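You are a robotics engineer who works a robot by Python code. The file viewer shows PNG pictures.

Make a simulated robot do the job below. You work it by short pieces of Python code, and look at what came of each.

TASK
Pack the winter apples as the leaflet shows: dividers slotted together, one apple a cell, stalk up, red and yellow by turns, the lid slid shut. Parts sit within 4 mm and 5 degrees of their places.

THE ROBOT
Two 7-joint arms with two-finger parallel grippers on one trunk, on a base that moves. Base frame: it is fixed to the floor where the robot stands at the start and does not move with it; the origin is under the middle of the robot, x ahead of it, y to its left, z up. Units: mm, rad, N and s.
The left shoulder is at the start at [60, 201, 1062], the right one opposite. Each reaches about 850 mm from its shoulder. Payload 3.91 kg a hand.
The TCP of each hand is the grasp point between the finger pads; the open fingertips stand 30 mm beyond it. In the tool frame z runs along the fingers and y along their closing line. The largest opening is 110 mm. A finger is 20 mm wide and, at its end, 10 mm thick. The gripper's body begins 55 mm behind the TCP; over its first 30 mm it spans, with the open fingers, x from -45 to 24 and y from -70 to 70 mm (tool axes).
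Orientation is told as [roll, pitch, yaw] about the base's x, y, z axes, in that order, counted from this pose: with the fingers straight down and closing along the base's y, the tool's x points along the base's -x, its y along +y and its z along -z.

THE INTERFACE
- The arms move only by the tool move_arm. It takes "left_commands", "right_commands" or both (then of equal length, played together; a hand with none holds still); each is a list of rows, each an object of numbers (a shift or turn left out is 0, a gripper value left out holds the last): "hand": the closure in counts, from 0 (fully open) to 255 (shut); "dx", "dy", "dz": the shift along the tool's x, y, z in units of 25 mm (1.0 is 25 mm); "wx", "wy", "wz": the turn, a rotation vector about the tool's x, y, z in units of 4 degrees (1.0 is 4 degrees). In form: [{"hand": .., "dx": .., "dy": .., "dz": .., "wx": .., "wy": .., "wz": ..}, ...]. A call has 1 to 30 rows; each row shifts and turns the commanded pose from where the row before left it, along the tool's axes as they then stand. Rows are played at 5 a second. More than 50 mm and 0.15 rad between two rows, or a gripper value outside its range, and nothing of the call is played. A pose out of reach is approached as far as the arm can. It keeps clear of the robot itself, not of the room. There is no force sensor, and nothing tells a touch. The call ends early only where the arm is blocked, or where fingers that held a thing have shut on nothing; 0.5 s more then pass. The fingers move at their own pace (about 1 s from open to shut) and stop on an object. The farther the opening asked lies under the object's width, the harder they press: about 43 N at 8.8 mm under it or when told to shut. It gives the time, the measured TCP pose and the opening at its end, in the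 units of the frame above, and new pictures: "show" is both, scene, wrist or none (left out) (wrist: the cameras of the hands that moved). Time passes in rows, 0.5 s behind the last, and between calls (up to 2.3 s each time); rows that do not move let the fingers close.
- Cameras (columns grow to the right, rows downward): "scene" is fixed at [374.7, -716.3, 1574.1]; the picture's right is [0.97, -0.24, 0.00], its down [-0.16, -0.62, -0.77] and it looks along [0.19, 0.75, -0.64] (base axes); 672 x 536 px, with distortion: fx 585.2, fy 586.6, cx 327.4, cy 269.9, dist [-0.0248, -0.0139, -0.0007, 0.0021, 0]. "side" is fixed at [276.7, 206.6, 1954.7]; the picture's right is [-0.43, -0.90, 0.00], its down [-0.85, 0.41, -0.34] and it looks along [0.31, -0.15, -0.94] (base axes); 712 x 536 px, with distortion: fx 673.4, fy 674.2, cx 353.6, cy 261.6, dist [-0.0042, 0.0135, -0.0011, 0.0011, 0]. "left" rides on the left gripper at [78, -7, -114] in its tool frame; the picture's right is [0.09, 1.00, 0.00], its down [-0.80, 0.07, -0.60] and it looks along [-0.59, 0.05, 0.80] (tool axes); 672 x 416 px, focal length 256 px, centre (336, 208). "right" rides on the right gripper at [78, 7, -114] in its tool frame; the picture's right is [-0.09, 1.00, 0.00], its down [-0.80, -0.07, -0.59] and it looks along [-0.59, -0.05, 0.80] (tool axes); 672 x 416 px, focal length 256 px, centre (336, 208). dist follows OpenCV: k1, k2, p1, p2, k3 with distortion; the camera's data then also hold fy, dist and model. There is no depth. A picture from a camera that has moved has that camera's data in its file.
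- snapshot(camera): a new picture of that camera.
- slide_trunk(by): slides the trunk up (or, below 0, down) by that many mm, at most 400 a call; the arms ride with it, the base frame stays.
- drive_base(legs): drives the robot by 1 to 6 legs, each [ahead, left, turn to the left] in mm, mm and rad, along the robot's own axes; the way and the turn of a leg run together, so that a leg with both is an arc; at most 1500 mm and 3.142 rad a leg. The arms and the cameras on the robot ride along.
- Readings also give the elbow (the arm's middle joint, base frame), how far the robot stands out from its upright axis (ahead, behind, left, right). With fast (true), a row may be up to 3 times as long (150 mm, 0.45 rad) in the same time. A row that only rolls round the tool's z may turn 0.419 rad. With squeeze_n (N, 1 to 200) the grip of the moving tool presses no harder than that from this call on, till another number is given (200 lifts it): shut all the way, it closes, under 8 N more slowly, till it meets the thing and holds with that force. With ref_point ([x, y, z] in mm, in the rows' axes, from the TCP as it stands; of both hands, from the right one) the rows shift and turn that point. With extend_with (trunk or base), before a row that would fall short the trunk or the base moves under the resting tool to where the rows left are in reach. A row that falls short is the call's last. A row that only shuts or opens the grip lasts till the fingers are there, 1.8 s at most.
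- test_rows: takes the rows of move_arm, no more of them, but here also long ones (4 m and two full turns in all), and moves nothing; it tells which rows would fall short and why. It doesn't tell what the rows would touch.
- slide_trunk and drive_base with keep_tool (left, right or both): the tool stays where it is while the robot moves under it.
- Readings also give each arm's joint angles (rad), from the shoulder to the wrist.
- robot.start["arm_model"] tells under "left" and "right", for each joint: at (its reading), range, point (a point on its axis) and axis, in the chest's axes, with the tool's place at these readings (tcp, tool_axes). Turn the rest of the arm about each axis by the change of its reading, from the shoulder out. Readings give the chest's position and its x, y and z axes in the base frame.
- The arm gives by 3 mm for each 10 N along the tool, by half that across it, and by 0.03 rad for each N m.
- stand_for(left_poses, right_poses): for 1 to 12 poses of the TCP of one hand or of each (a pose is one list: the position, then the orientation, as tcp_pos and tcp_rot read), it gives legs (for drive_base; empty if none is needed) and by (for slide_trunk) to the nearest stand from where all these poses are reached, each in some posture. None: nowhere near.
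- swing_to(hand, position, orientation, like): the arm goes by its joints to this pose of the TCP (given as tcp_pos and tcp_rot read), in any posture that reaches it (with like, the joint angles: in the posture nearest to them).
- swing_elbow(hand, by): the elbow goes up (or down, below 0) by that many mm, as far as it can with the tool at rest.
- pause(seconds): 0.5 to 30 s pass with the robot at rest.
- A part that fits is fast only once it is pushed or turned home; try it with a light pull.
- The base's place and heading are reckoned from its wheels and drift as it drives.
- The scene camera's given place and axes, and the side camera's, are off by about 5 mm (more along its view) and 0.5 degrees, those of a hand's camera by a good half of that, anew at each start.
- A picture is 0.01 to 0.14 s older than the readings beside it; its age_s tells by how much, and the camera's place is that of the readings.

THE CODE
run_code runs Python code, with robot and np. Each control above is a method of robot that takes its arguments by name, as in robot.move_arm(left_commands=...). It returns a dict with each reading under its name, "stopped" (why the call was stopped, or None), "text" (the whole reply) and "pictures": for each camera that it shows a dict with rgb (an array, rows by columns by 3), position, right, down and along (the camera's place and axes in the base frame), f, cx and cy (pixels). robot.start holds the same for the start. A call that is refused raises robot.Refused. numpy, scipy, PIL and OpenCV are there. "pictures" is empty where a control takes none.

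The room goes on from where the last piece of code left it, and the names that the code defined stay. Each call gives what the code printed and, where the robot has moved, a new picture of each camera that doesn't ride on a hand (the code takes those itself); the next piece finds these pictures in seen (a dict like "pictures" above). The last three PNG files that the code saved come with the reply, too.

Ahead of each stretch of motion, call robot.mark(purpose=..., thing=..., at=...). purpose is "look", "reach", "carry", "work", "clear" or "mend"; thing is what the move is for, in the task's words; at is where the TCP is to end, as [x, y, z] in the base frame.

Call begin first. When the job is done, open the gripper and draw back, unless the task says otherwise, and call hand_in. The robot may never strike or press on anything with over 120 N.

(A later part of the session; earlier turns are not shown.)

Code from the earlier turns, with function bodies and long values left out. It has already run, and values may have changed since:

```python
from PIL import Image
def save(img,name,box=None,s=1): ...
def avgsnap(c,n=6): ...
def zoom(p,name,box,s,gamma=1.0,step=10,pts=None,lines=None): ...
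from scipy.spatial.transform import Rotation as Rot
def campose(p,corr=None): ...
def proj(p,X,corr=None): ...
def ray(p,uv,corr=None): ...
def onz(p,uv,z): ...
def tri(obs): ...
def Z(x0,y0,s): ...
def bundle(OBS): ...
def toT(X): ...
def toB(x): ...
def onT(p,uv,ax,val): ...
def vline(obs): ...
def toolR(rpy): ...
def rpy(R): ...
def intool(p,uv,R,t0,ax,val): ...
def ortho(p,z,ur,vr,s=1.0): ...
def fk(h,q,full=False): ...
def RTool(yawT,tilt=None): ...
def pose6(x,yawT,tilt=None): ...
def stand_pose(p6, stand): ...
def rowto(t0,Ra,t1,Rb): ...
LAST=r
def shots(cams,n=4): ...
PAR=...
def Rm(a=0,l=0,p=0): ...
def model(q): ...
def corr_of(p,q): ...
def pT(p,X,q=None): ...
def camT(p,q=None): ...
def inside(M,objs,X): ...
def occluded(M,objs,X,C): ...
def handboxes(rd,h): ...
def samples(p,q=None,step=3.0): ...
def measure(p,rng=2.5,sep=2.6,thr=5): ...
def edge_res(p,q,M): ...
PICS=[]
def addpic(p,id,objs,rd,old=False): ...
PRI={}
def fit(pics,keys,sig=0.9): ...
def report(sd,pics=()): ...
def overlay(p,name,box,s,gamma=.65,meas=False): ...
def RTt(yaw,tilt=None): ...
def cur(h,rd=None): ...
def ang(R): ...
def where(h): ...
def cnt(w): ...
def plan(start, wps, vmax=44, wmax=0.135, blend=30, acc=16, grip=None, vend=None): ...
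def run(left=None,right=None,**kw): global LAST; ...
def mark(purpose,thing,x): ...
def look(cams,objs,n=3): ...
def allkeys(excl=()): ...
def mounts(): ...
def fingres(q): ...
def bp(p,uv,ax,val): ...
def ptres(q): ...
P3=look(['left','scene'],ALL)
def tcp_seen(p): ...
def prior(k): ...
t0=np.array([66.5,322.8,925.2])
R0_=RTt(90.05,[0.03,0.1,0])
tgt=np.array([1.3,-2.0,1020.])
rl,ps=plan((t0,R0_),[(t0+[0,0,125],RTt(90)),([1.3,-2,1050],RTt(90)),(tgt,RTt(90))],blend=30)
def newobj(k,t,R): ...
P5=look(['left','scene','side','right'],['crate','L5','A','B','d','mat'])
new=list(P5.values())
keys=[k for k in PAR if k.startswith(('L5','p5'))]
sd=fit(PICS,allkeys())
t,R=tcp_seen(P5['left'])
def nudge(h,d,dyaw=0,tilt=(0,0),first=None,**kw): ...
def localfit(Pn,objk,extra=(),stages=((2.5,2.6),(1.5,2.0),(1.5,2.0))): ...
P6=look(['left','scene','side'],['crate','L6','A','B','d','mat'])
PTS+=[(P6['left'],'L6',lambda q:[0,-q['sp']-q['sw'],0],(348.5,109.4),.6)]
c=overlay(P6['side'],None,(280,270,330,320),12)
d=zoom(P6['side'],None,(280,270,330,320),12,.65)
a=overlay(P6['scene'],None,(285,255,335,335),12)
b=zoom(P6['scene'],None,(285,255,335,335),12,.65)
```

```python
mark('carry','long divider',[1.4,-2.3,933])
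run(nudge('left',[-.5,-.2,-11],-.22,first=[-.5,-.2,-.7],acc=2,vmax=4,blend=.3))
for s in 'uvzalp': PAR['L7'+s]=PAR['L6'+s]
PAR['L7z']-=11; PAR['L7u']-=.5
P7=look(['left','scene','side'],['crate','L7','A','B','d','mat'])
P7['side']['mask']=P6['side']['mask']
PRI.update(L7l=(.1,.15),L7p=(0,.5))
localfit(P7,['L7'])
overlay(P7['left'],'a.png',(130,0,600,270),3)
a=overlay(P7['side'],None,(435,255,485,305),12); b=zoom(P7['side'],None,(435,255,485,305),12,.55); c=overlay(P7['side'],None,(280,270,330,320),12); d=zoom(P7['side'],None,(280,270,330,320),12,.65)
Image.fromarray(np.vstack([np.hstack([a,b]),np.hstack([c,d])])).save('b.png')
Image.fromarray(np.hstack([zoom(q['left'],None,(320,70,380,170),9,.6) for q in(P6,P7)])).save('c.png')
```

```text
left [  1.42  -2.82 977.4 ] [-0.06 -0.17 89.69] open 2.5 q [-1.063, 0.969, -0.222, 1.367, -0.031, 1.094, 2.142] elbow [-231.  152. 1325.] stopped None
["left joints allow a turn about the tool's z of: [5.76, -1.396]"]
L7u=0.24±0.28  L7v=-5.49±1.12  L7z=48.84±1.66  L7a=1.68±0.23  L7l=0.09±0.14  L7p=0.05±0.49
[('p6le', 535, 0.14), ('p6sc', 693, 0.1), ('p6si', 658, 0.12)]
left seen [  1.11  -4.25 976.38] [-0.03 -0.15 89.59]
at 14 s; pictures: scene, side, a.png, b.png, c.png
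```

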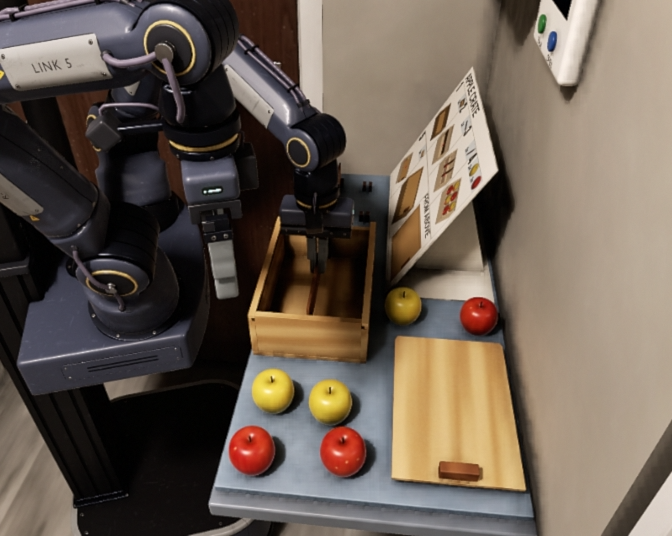

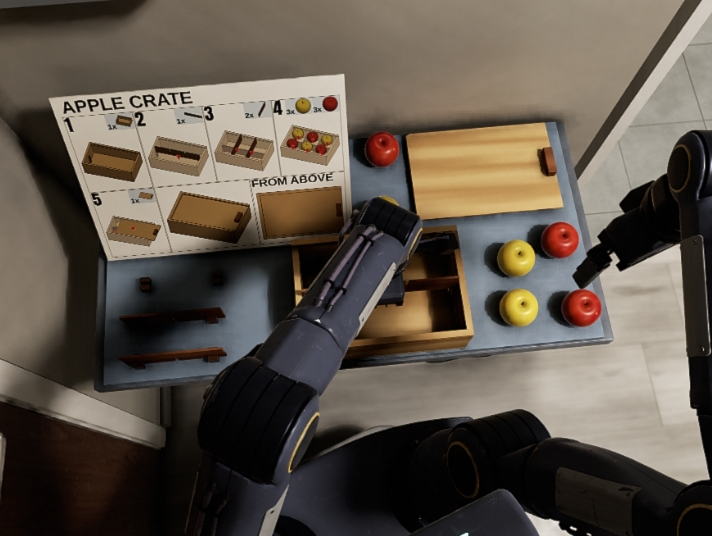

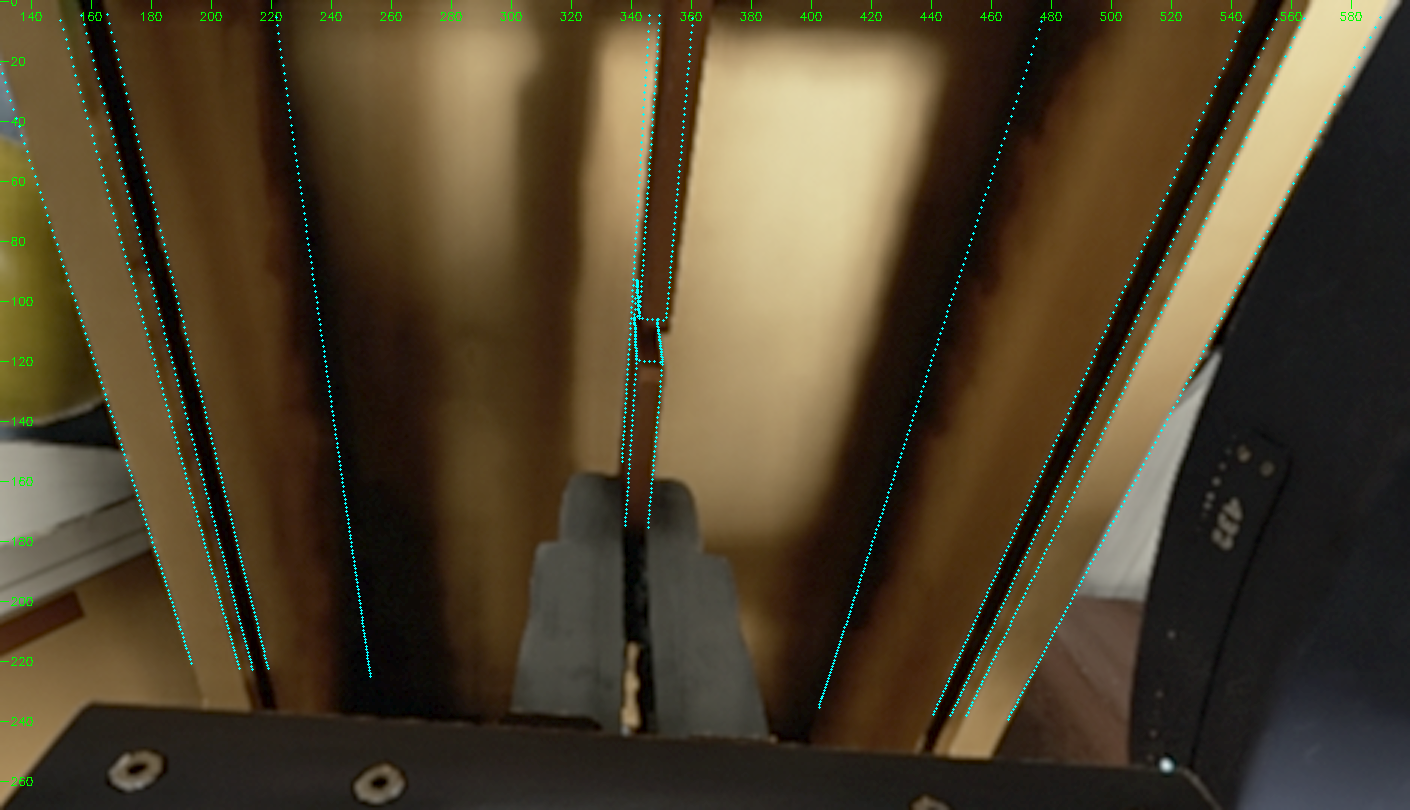

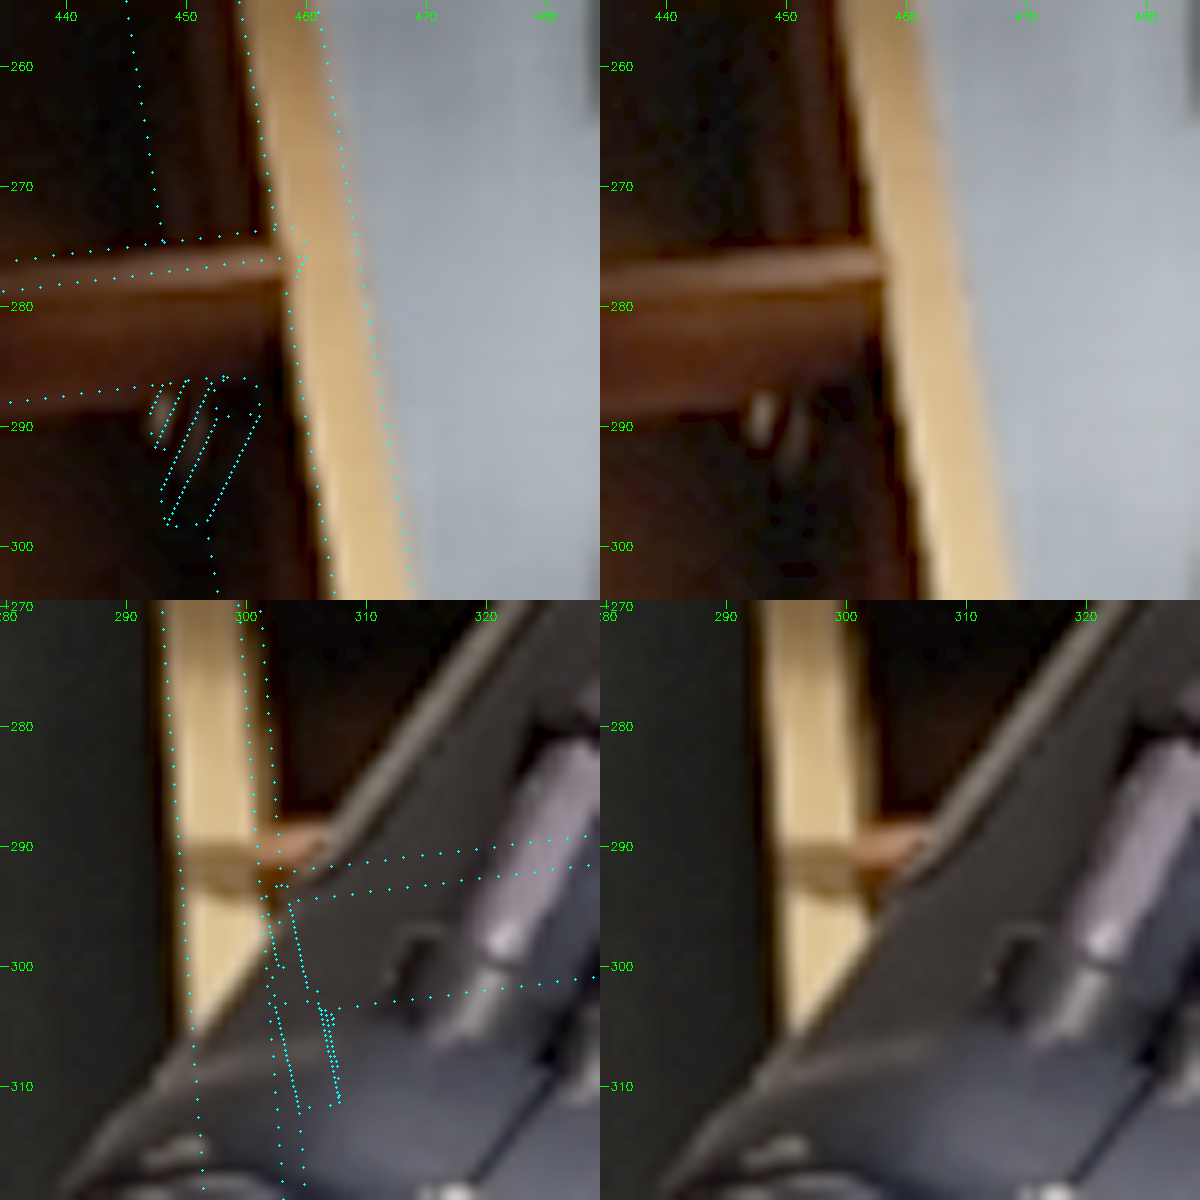

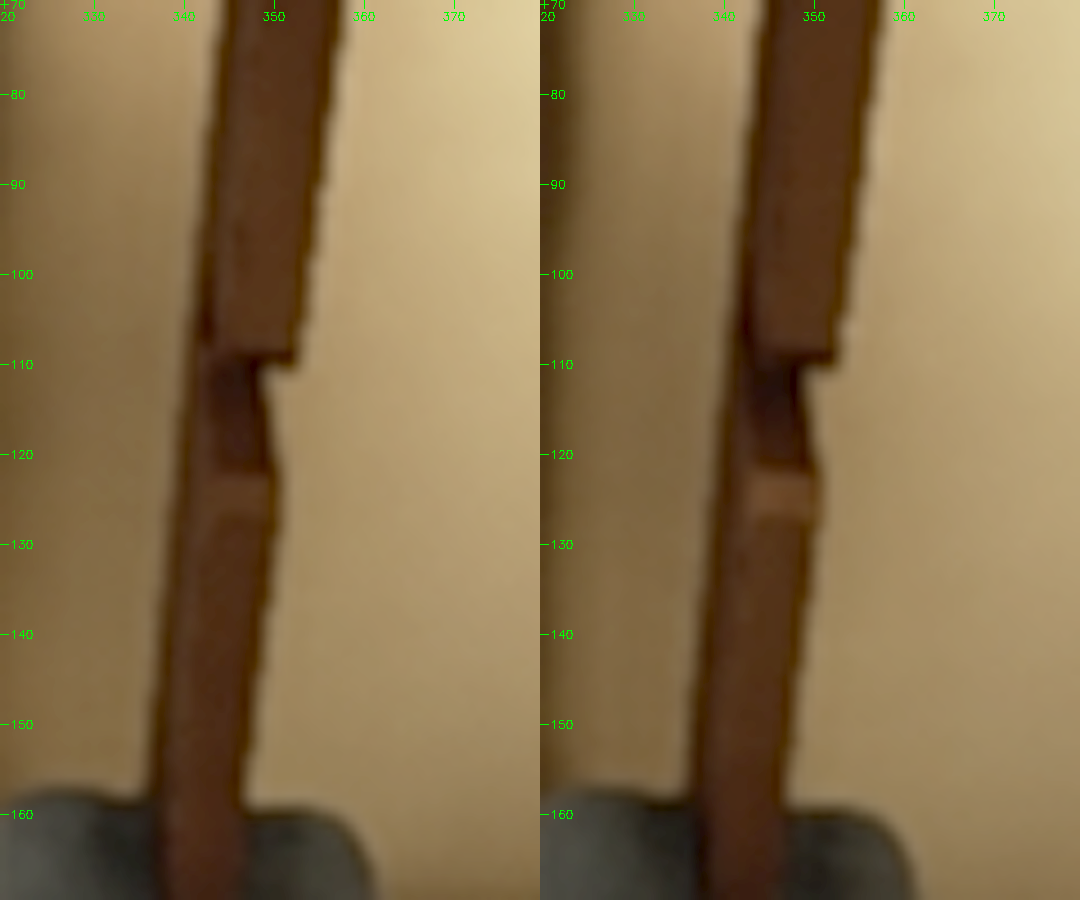

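```python
for p in P7.values(): p['skip']=('L7',); measure(p,1.5,2)
mark('carry','long divider',[1.4,-2.6,932.5])
run(nudge('left',[0,.3,-44.5],.1,acc=4,vmax=10,vend=2))
for s in 'uvzalp': PAR['L8'+s]=0.
PAR.update(L8u=1.3,L8v=-2.6,L8z=7.8)
P8=look(['left','scene','side'],['crate','L8','A','B','d','mat'])
P8['side']['mask']=P6['side']['mask']
PRI.update(L8l=(0,.15),L8p=(0,.5),L8a=(0,.3))
PTS+=[(P8['left'],'L8',lambda q:[0,-q['sp']-q['sw'],0],(348.5,109.4),.6)]
localfit(P8,['L8'])
overlay(P8['left'],'a.png',(60,0,672,270),2.5)
overlay(P8['side'],'b.png',(280,220,490,380),6)
Image.fromarray(np.hstack([zoom(q['left'],None,(320,70,380,170),9,.6) for q in(P7,P8)])).save('c.png')
```

```text
left [  0.95  -0.97 935.1 ] [ 0.06 -0.06 89.69] open 2.5 q [-1.047, 1.035, -0.222, 1.403, -0.026, 0.993, 2.136] elbow [-218.  139. 1308.] stopped None
["left joints allow a turn about the tool's z of: [5.76, -1.396]"]
L8u=0.77±0.33  L8v=-3.02±0.81  L8z=10.49±1.29  L8a=-0.29±0.16  L8l=-0.01±0.15  L8p=-0.03±0.48
[('p7le', 252, 0.21), ('p7sc', 672, 0.09), ('p7si', 665, 0.12)]
left seen [  0.73  -2.45 935.17] [-0.04  0.01 89.6 ]
at 16 s; pictures: scene, side, a.png, b.png, c.png
```

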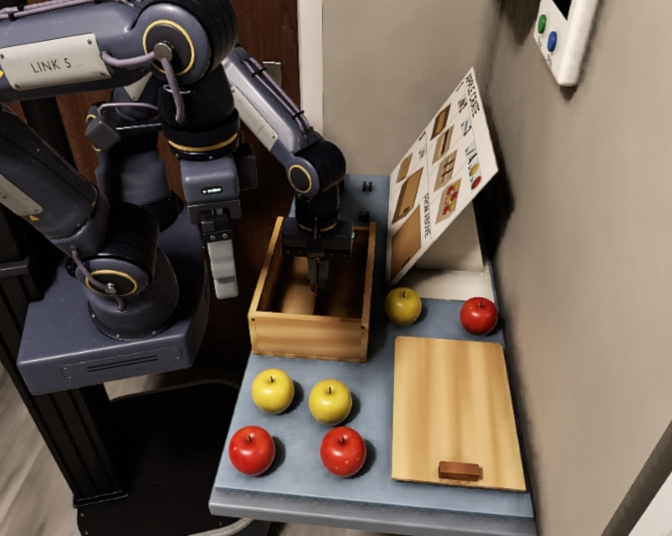

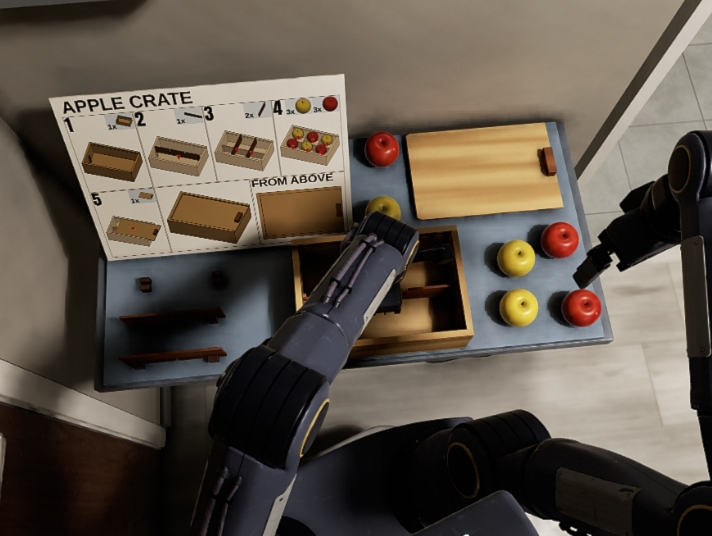

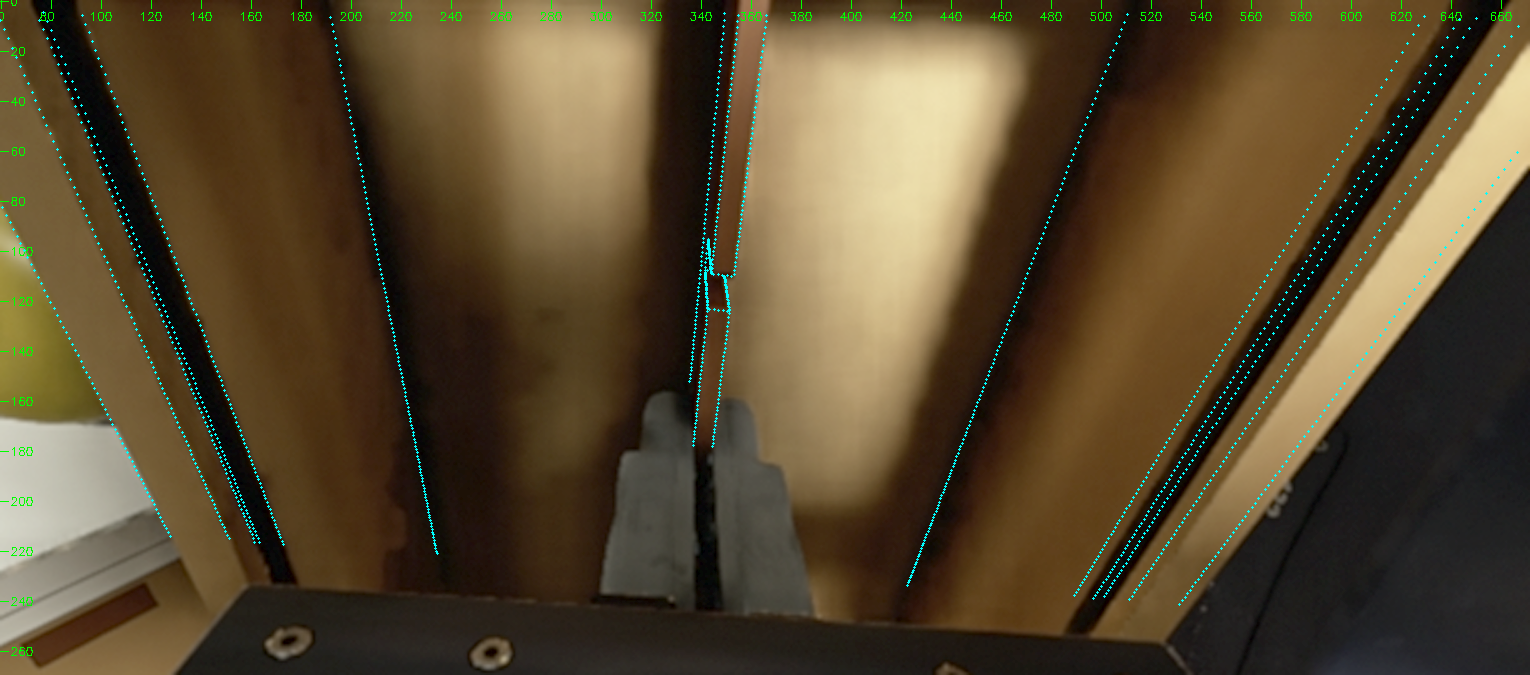

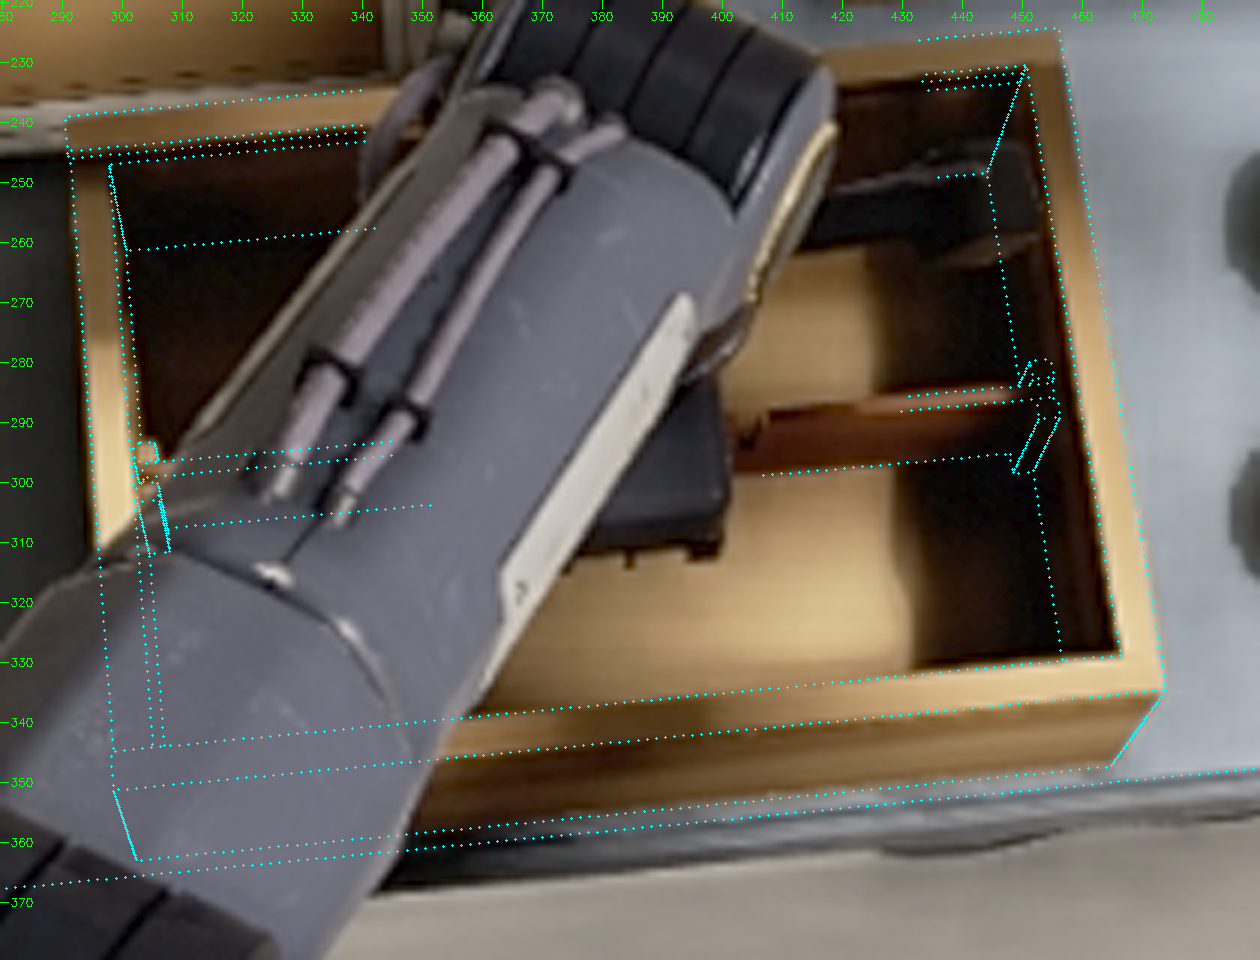

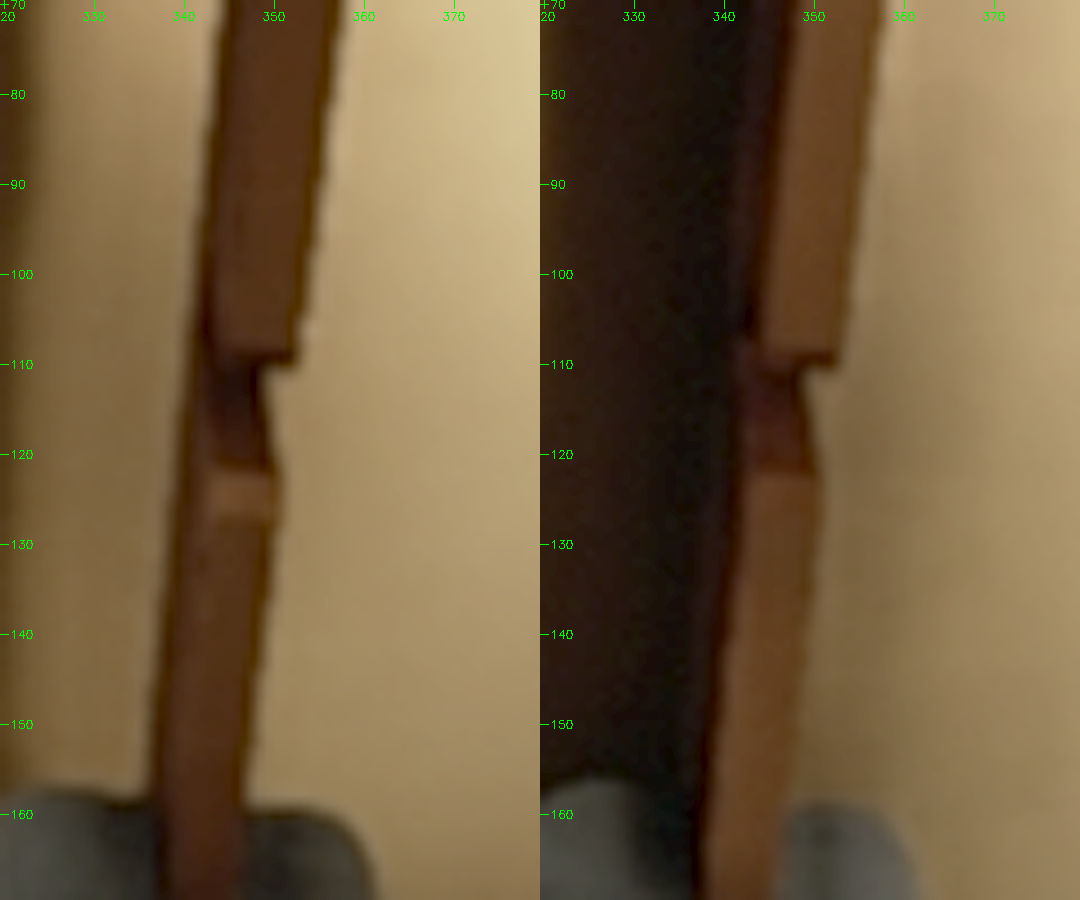

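```python
localfit(P8,['L8'],stages=((10,12),(6,8),(4,5),(2.5,2.6),(1.5,2)))
sd=fit(PICS,allkeys()); 
[measure(p,1.5,2.0) for p in PICS if p['cam']=='left']; sd=fit(PICS,allkeys()); report(sd)
for q in (P3,P5,P6,P7,P8): t,R=tcp_seen(q['left']); print(t,ang(R),cur('left',q['left']['rd'])[0])
overlay(P8['left'],'a.png',(60,0,672,270),2.5)
```

```text
L8u=1.72±0.20  L8v=-2.62±0.82  L8z=7.98±1.22  L8a=-0.29±0.15  L8l=-0.02±0.15  L8p=0.00±0.48
[('p7le', 440, 0.22), ('p7sc', 671, 0.09), ('p7si', 657, 0.12)]
left seen [  1.75  -2.4  933.89] [-0.01 -0.03 89.63]
cu=1.28±0.29  cv=-2.58±0.39  ca=-0.02±0.06  W=91.01±0.11  L=133.09±0.15  tw=9.98±0.04  te=10.14±0.10  zt=959.75±0.76  zf=880.30±0.88  zm=872.44±0.79  zl=948.07±0.77  zg=954.57±0.77  g=2.83±0.25  gt=5.62±0.41  gl=5.00±0.59  gz=929.86±1.40  Lu=66.10±0.40  Lv=322.10±0.52  La=-0.11±0.09  Ll=-0.10±0.11  Au=1.28±0.40  Av=332.64±0.52  Aa=-0.07±0.10  Al=0.02±0.12  Bu=-63.75±0.41  Bv=332.46±0.52  Ba=0.07±0.10  Bl=-0.01±0.12  LL=121.47±0.35  SL=79.59±0.19  dt=1.98±0.02  dh=49.06±0.27  sp=41.58±0.16  sw=3.11±0.09  du=220.37±0.58  dv=-341.09±0.62  da=-0.04±0.07  dz=890.21±0.83  dw=84.65±0.11  dl=254.72±0.47  hw=24.21±0.30  h0=4.25±0.25  h1=19.57±0.26  hh=17.08±0.33  mu0=-94.10±0.31  mu1=314.70±0.48  mv0=-367.82±0.55  mv1=450.78±0.65  ma=-0.04±0.06  ox=0.36±0.76  oy=3.04±0.76  oa=0.05±0.07  scene0=1.03±1.04  scene1=4.21±0.77  scene2=1.20±1.14  scene3=5.45±0.48  scene4=-1.43±0.95  scene5=3.07±0.81  side0=-0.44±0.98  side1=1.76±0.98  side2=-0.92±1.19  side3=-2.37±0.84  side4=6.44±0.84  side5=0.04±0.98  left0=-1.04±0.19  left1=-1.25±0.48  left2=3.16±0.69  left3=-4.62±0.82  left4=1.21±0.89  left5=-2.28±1.01  right0=-1.40±0.25  right1=3.26±0.51  right2=1.23±0.74  right3=1.60±1.16  right4=2.04±1.01  right5=-3.11±1.07  fx=10.00±0.13  fz=29.01±0.81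  fy=0.89±0.21  L5u=0.86±0.35  L5v=-3.73±0.71  L5z=95.47±1.08  L5a=0.14±0.16  L5l=0.15±0.11  L5p=0.06±0.20  L6u=1.84±0.34  L6v=-3.34±0.87  L6z=60.88±0.99  L6a=0.20±0.15  L6l=0.18±0.11  L6p=-0.00±0.20  L7u=0.24±3.00  L7v=-5.49±3.00  L7z=48.84±3.00  L7a=1.68±3.00  L7l=0.10±0.15  L7p=0.00±0.50  L8u=1.61±0.35  L8v=-2.66±0.89  L8z=8.12±1.25  L8a=-0.29±0.16  L8l=-0.02±0.15  L8p=0.02±0.48
[]
[ 66.5  322.76 925.06] [-0.    0.2  89.78] [ 67.92 322.82 925.7 ]
[   0.87   -3.49 1021.6 ] [ 0.05  0.03 90.08] [   1.96   -2.84 1023.8 ]
[  1.85  -3.09 986.94] [-0.03  0.04 90.13] [  3.11  -2.2  987.4 ]
[  1.04  -4.3  976.59] [-0.07 -0.11 89.58] [  1.42  -2.82 977.4 ]
[  1.66  -2.43 934.22] [-0.03 -0.03 89.62] [  0.95  -0.97 935.1 ]
at 16 s; pictures: a.png
```

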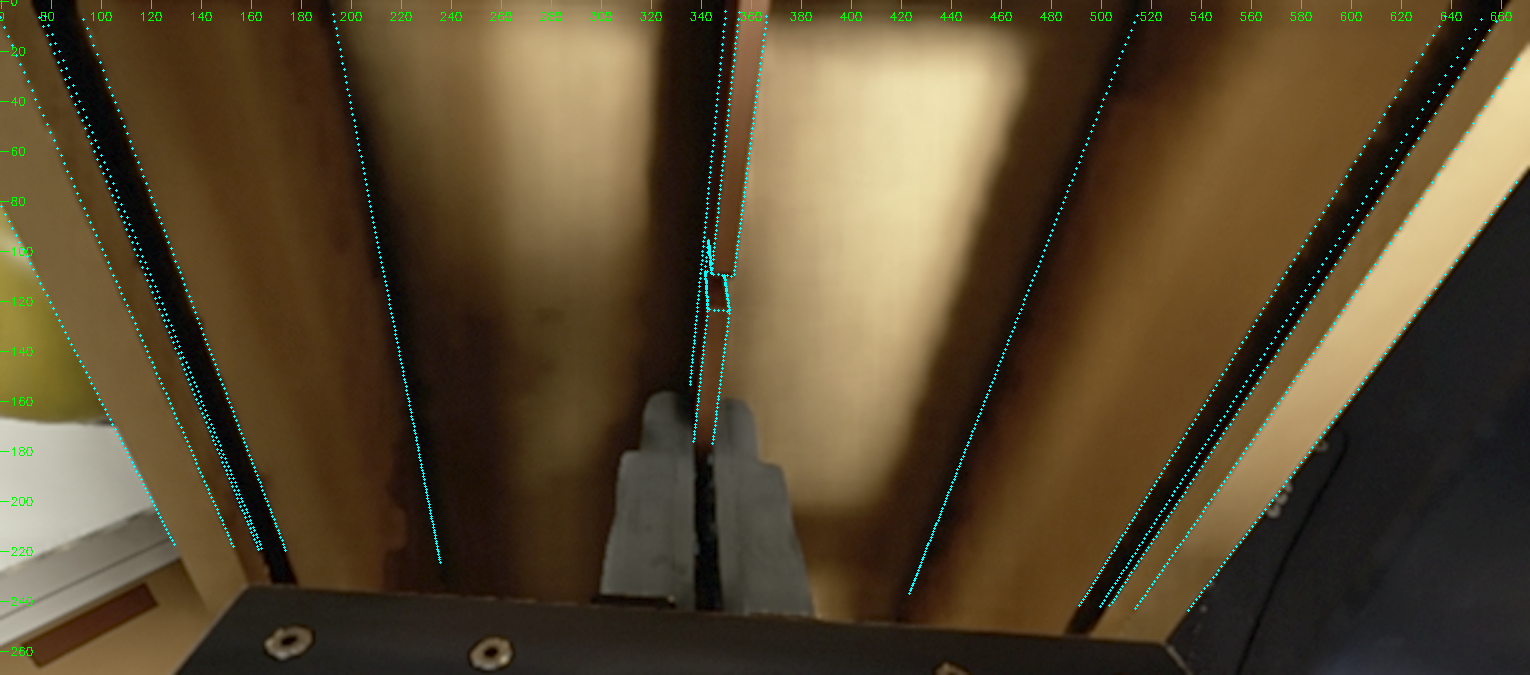

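```python
CMD={'left':(np.array([1.5,-2.9,932.2]),RTt(89.78))}
def go(h,wps,**kw):
    rows,ps=plan(CMD[h],[(np.array(a,float),b) for a,b in wps],**kw); CMD[h]=ps[-1]; return rows
mark('clear','long divider',[1.5,-2.9,1020])
run([dict(hand=cnt(24))])
tA=np.array([1.3,352.6,925.])
mark('reach','first cross divider',tA)
run(go('left',[([1.5,-2.9,1025],RTt(89.9)),([1.3,352.6,1025],RTt(89.95)),(tA,RTt(89.95))],blend=45,vend=10))
for s in 'uvzalp': PAR['L9'+s]=PAR['L8'+s]
P9=look(['left','scene','side','right'],['crate','L9','A','B','d','mat'])
P9['left']['skip']=('mat',)
localfit(P9,['L9'],stages=((6,7),(4,5),(2.5,2.6),(1.5,2)))
overlay(P9['left'],'a.png',(250,0,650,270),3.5); overlay(P9['side'],'b.png',(280,220,490,380),6); zoom(P9['scene'],'c.png',(240,200,390,370),6,.65)
```

```text
left [  3.26  -1.72 931.2 ] [ 0.06  0.23 89.69] open 23.8 q [-1.045, 1.042, -0.222, 1.401, -0.026, 0.99, 2.136] elbow [-217.  142. 1309.] stopped None
["left joints allow a turn about the tool's z of: [5.76, -1.396]"]
left [  1.41 355.2  924.7 ] [-0.11  0.17 89.98] open 23.8 q [-0.431, 0.696, -0.368, 1.686, -0.15, 0.85, 1.461] elbow [-231.  327. 1336.] stopped None
["left joints allow a turn about the tool's z of: [5.061, -2.443]"]
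L9u=1.60±0.23  L9v=-2.42±2.99  L9z=7.67±0.81  L9a=-0.31±0.24  L9l=0.17±0.44  L9p=-0.39±0.82
[('p8le', 349, 0.17), ('p8sc', 830, 0.09), ('p8si', 899, 0.1), ('p8ri', 537, 0.12)]
left seen [  1.   353.88 923.65] [-0.11  0.17 90.04]
right seen [ -65.91 -280.49 1214.58] [ 0.07 -0.05 19.93]
at 20 s; pictures: scene, side, a.png, b.png, c.png
```

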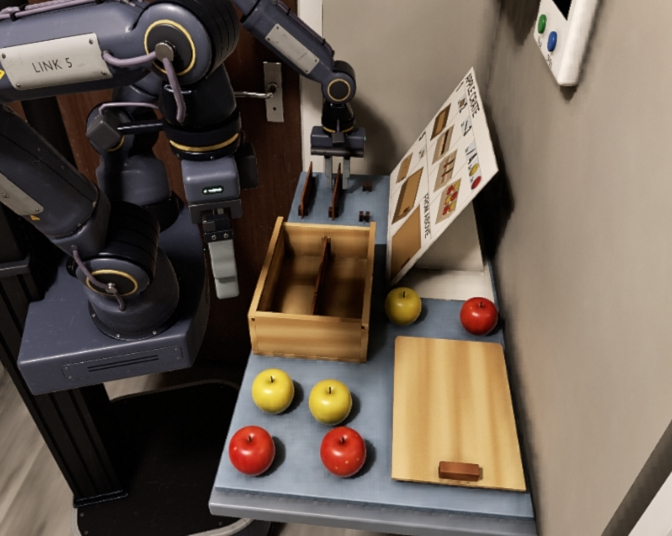

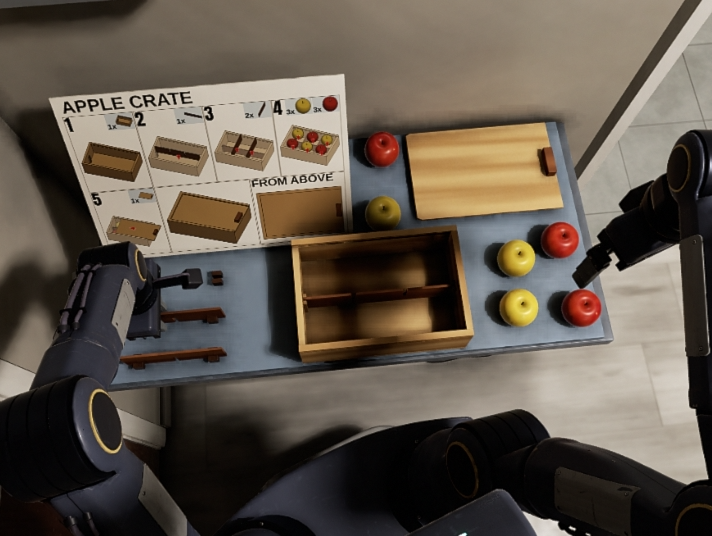

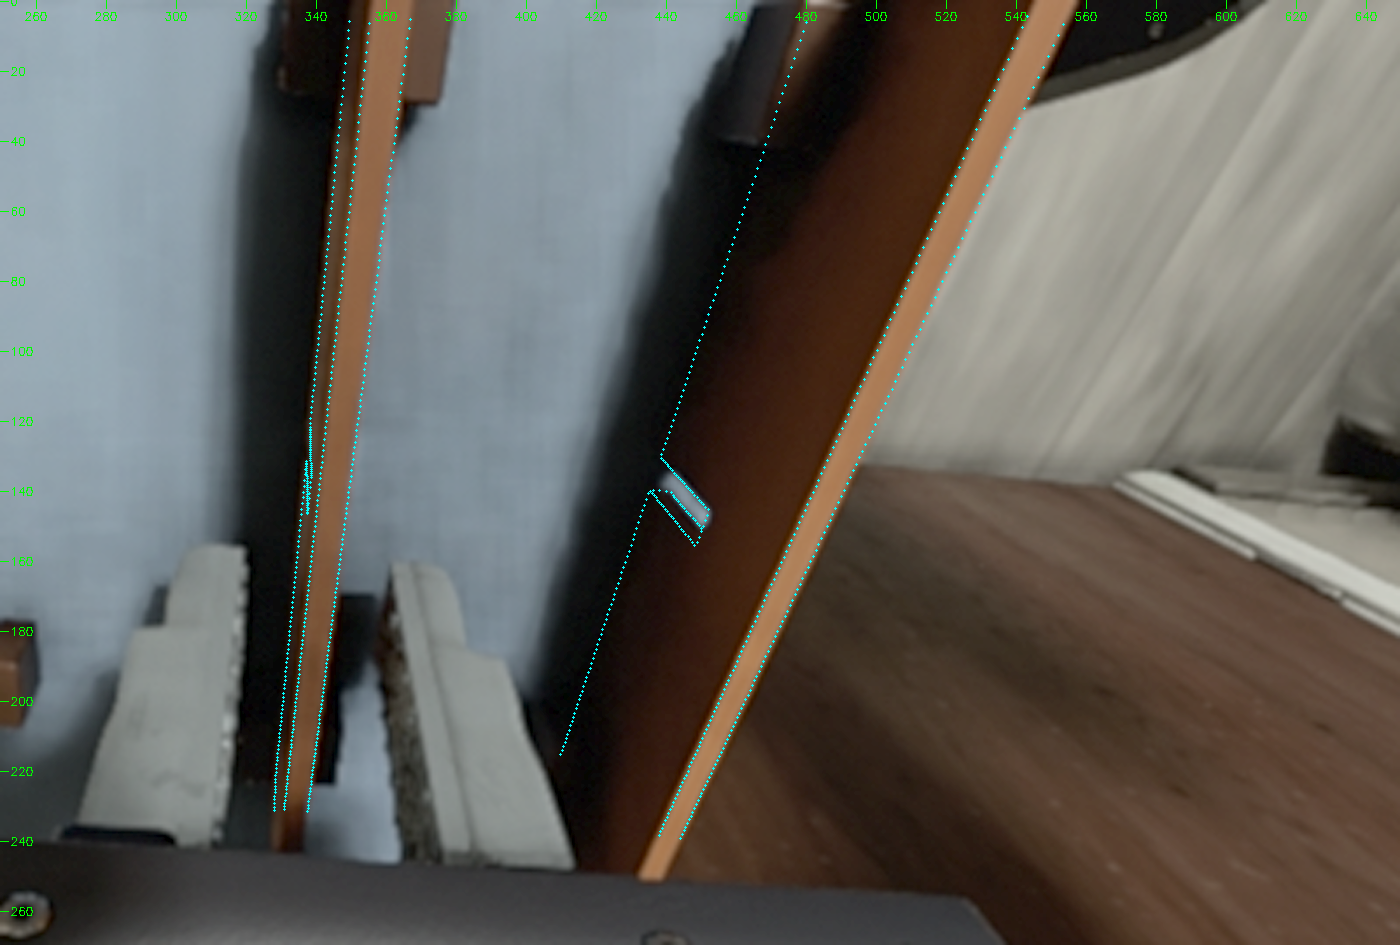

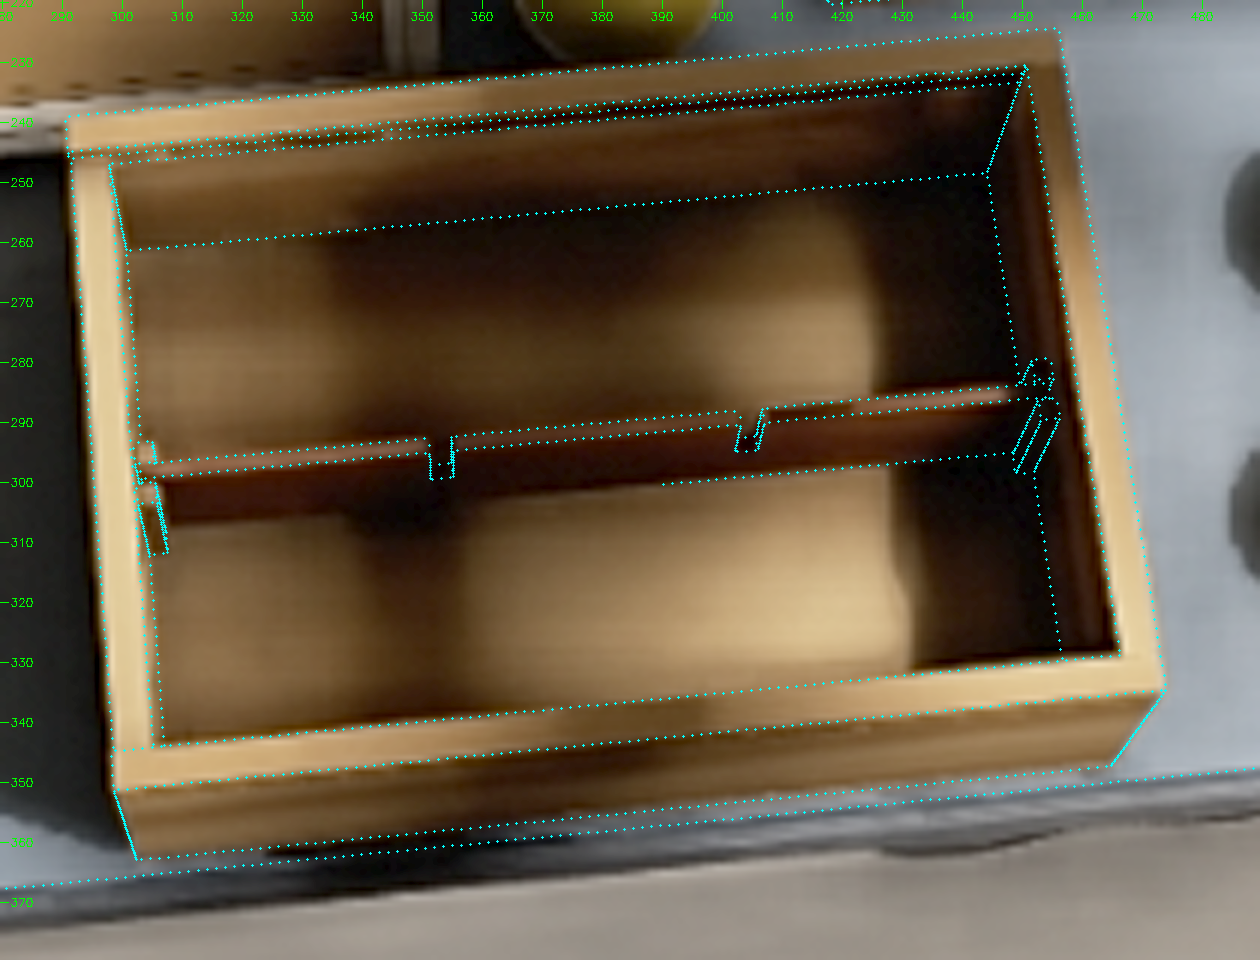

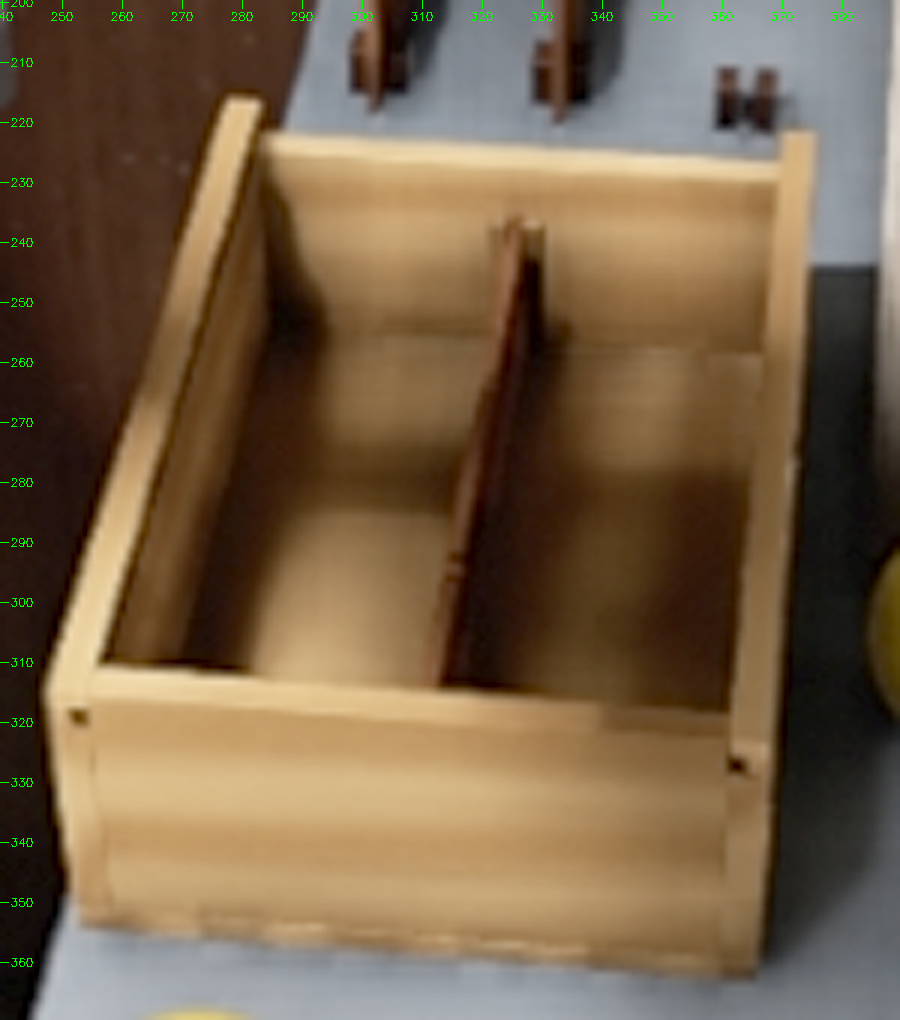

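```python
tg,Rg=tcp_seen(P9['left']); offA=tg[1]-PAR['Av']; hA=tg[2]-PAR['zm']; print(offA,hA)
run([dict(hand=255)])
assert 1<LAST['left_opening']<4.5
tgt=np.array([1.3+offA,-44.1,968+hA])
mark('carry','first cross divider',tgt)
t0=CMD['left'][0]
run(go('left',[(t0+[0,0,115],RTt(90)),([tgt[0],tgt[1],1045],RTt(0)),(tgt,RTt(0))],blend=30,vend=10))
t,R=cur('left'); newobj('A10',t+R@[offA,0,hA-PAR['dh']],R@RTt(90).T)
P10=look(['left','scene','side','right'],['crate','L9','A10','B','d','mat'])
PRI.update(A10l=(PAR['A10l'],.15),A10p=(PAR['A10p'],.25),A10a=(PAR['A10a'],.3))
overlay(P10['left'],'a.png',(100,0,640,270),3); overlay(P10['scene'],'b.png',(240,200,390,370),6);overlay(P10['side'],'c.png',(280,200,490,380),6)
```

```text
21.234594475608844 51.20519122922201
left [  1.54 354.82 925.1 ] [-0.11  0.17 89.98] open 3.2 q [-0.431, 0.696, -0.368, 1.684, -0.15, 0.852, 1.461] elbow [-231.  327. 1336.] stopped None
["left joints allow a turn about the tool's z of: [5.061, -2.443]"]
left [  24.03  -43.3  1018.6 ] [0.11 0.17 0.37] open 3.2 q [-0.929, 1.042, 0.105, 1.093, -0.288, 1.321, 0.766] elbow [-197.  166. 1302.] stopped None
["left joints allow a turn about the tool's z of: [4.014, -2.793]"]
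at 25 s; pictures: scene, side, a.png, b.png, c.png
```

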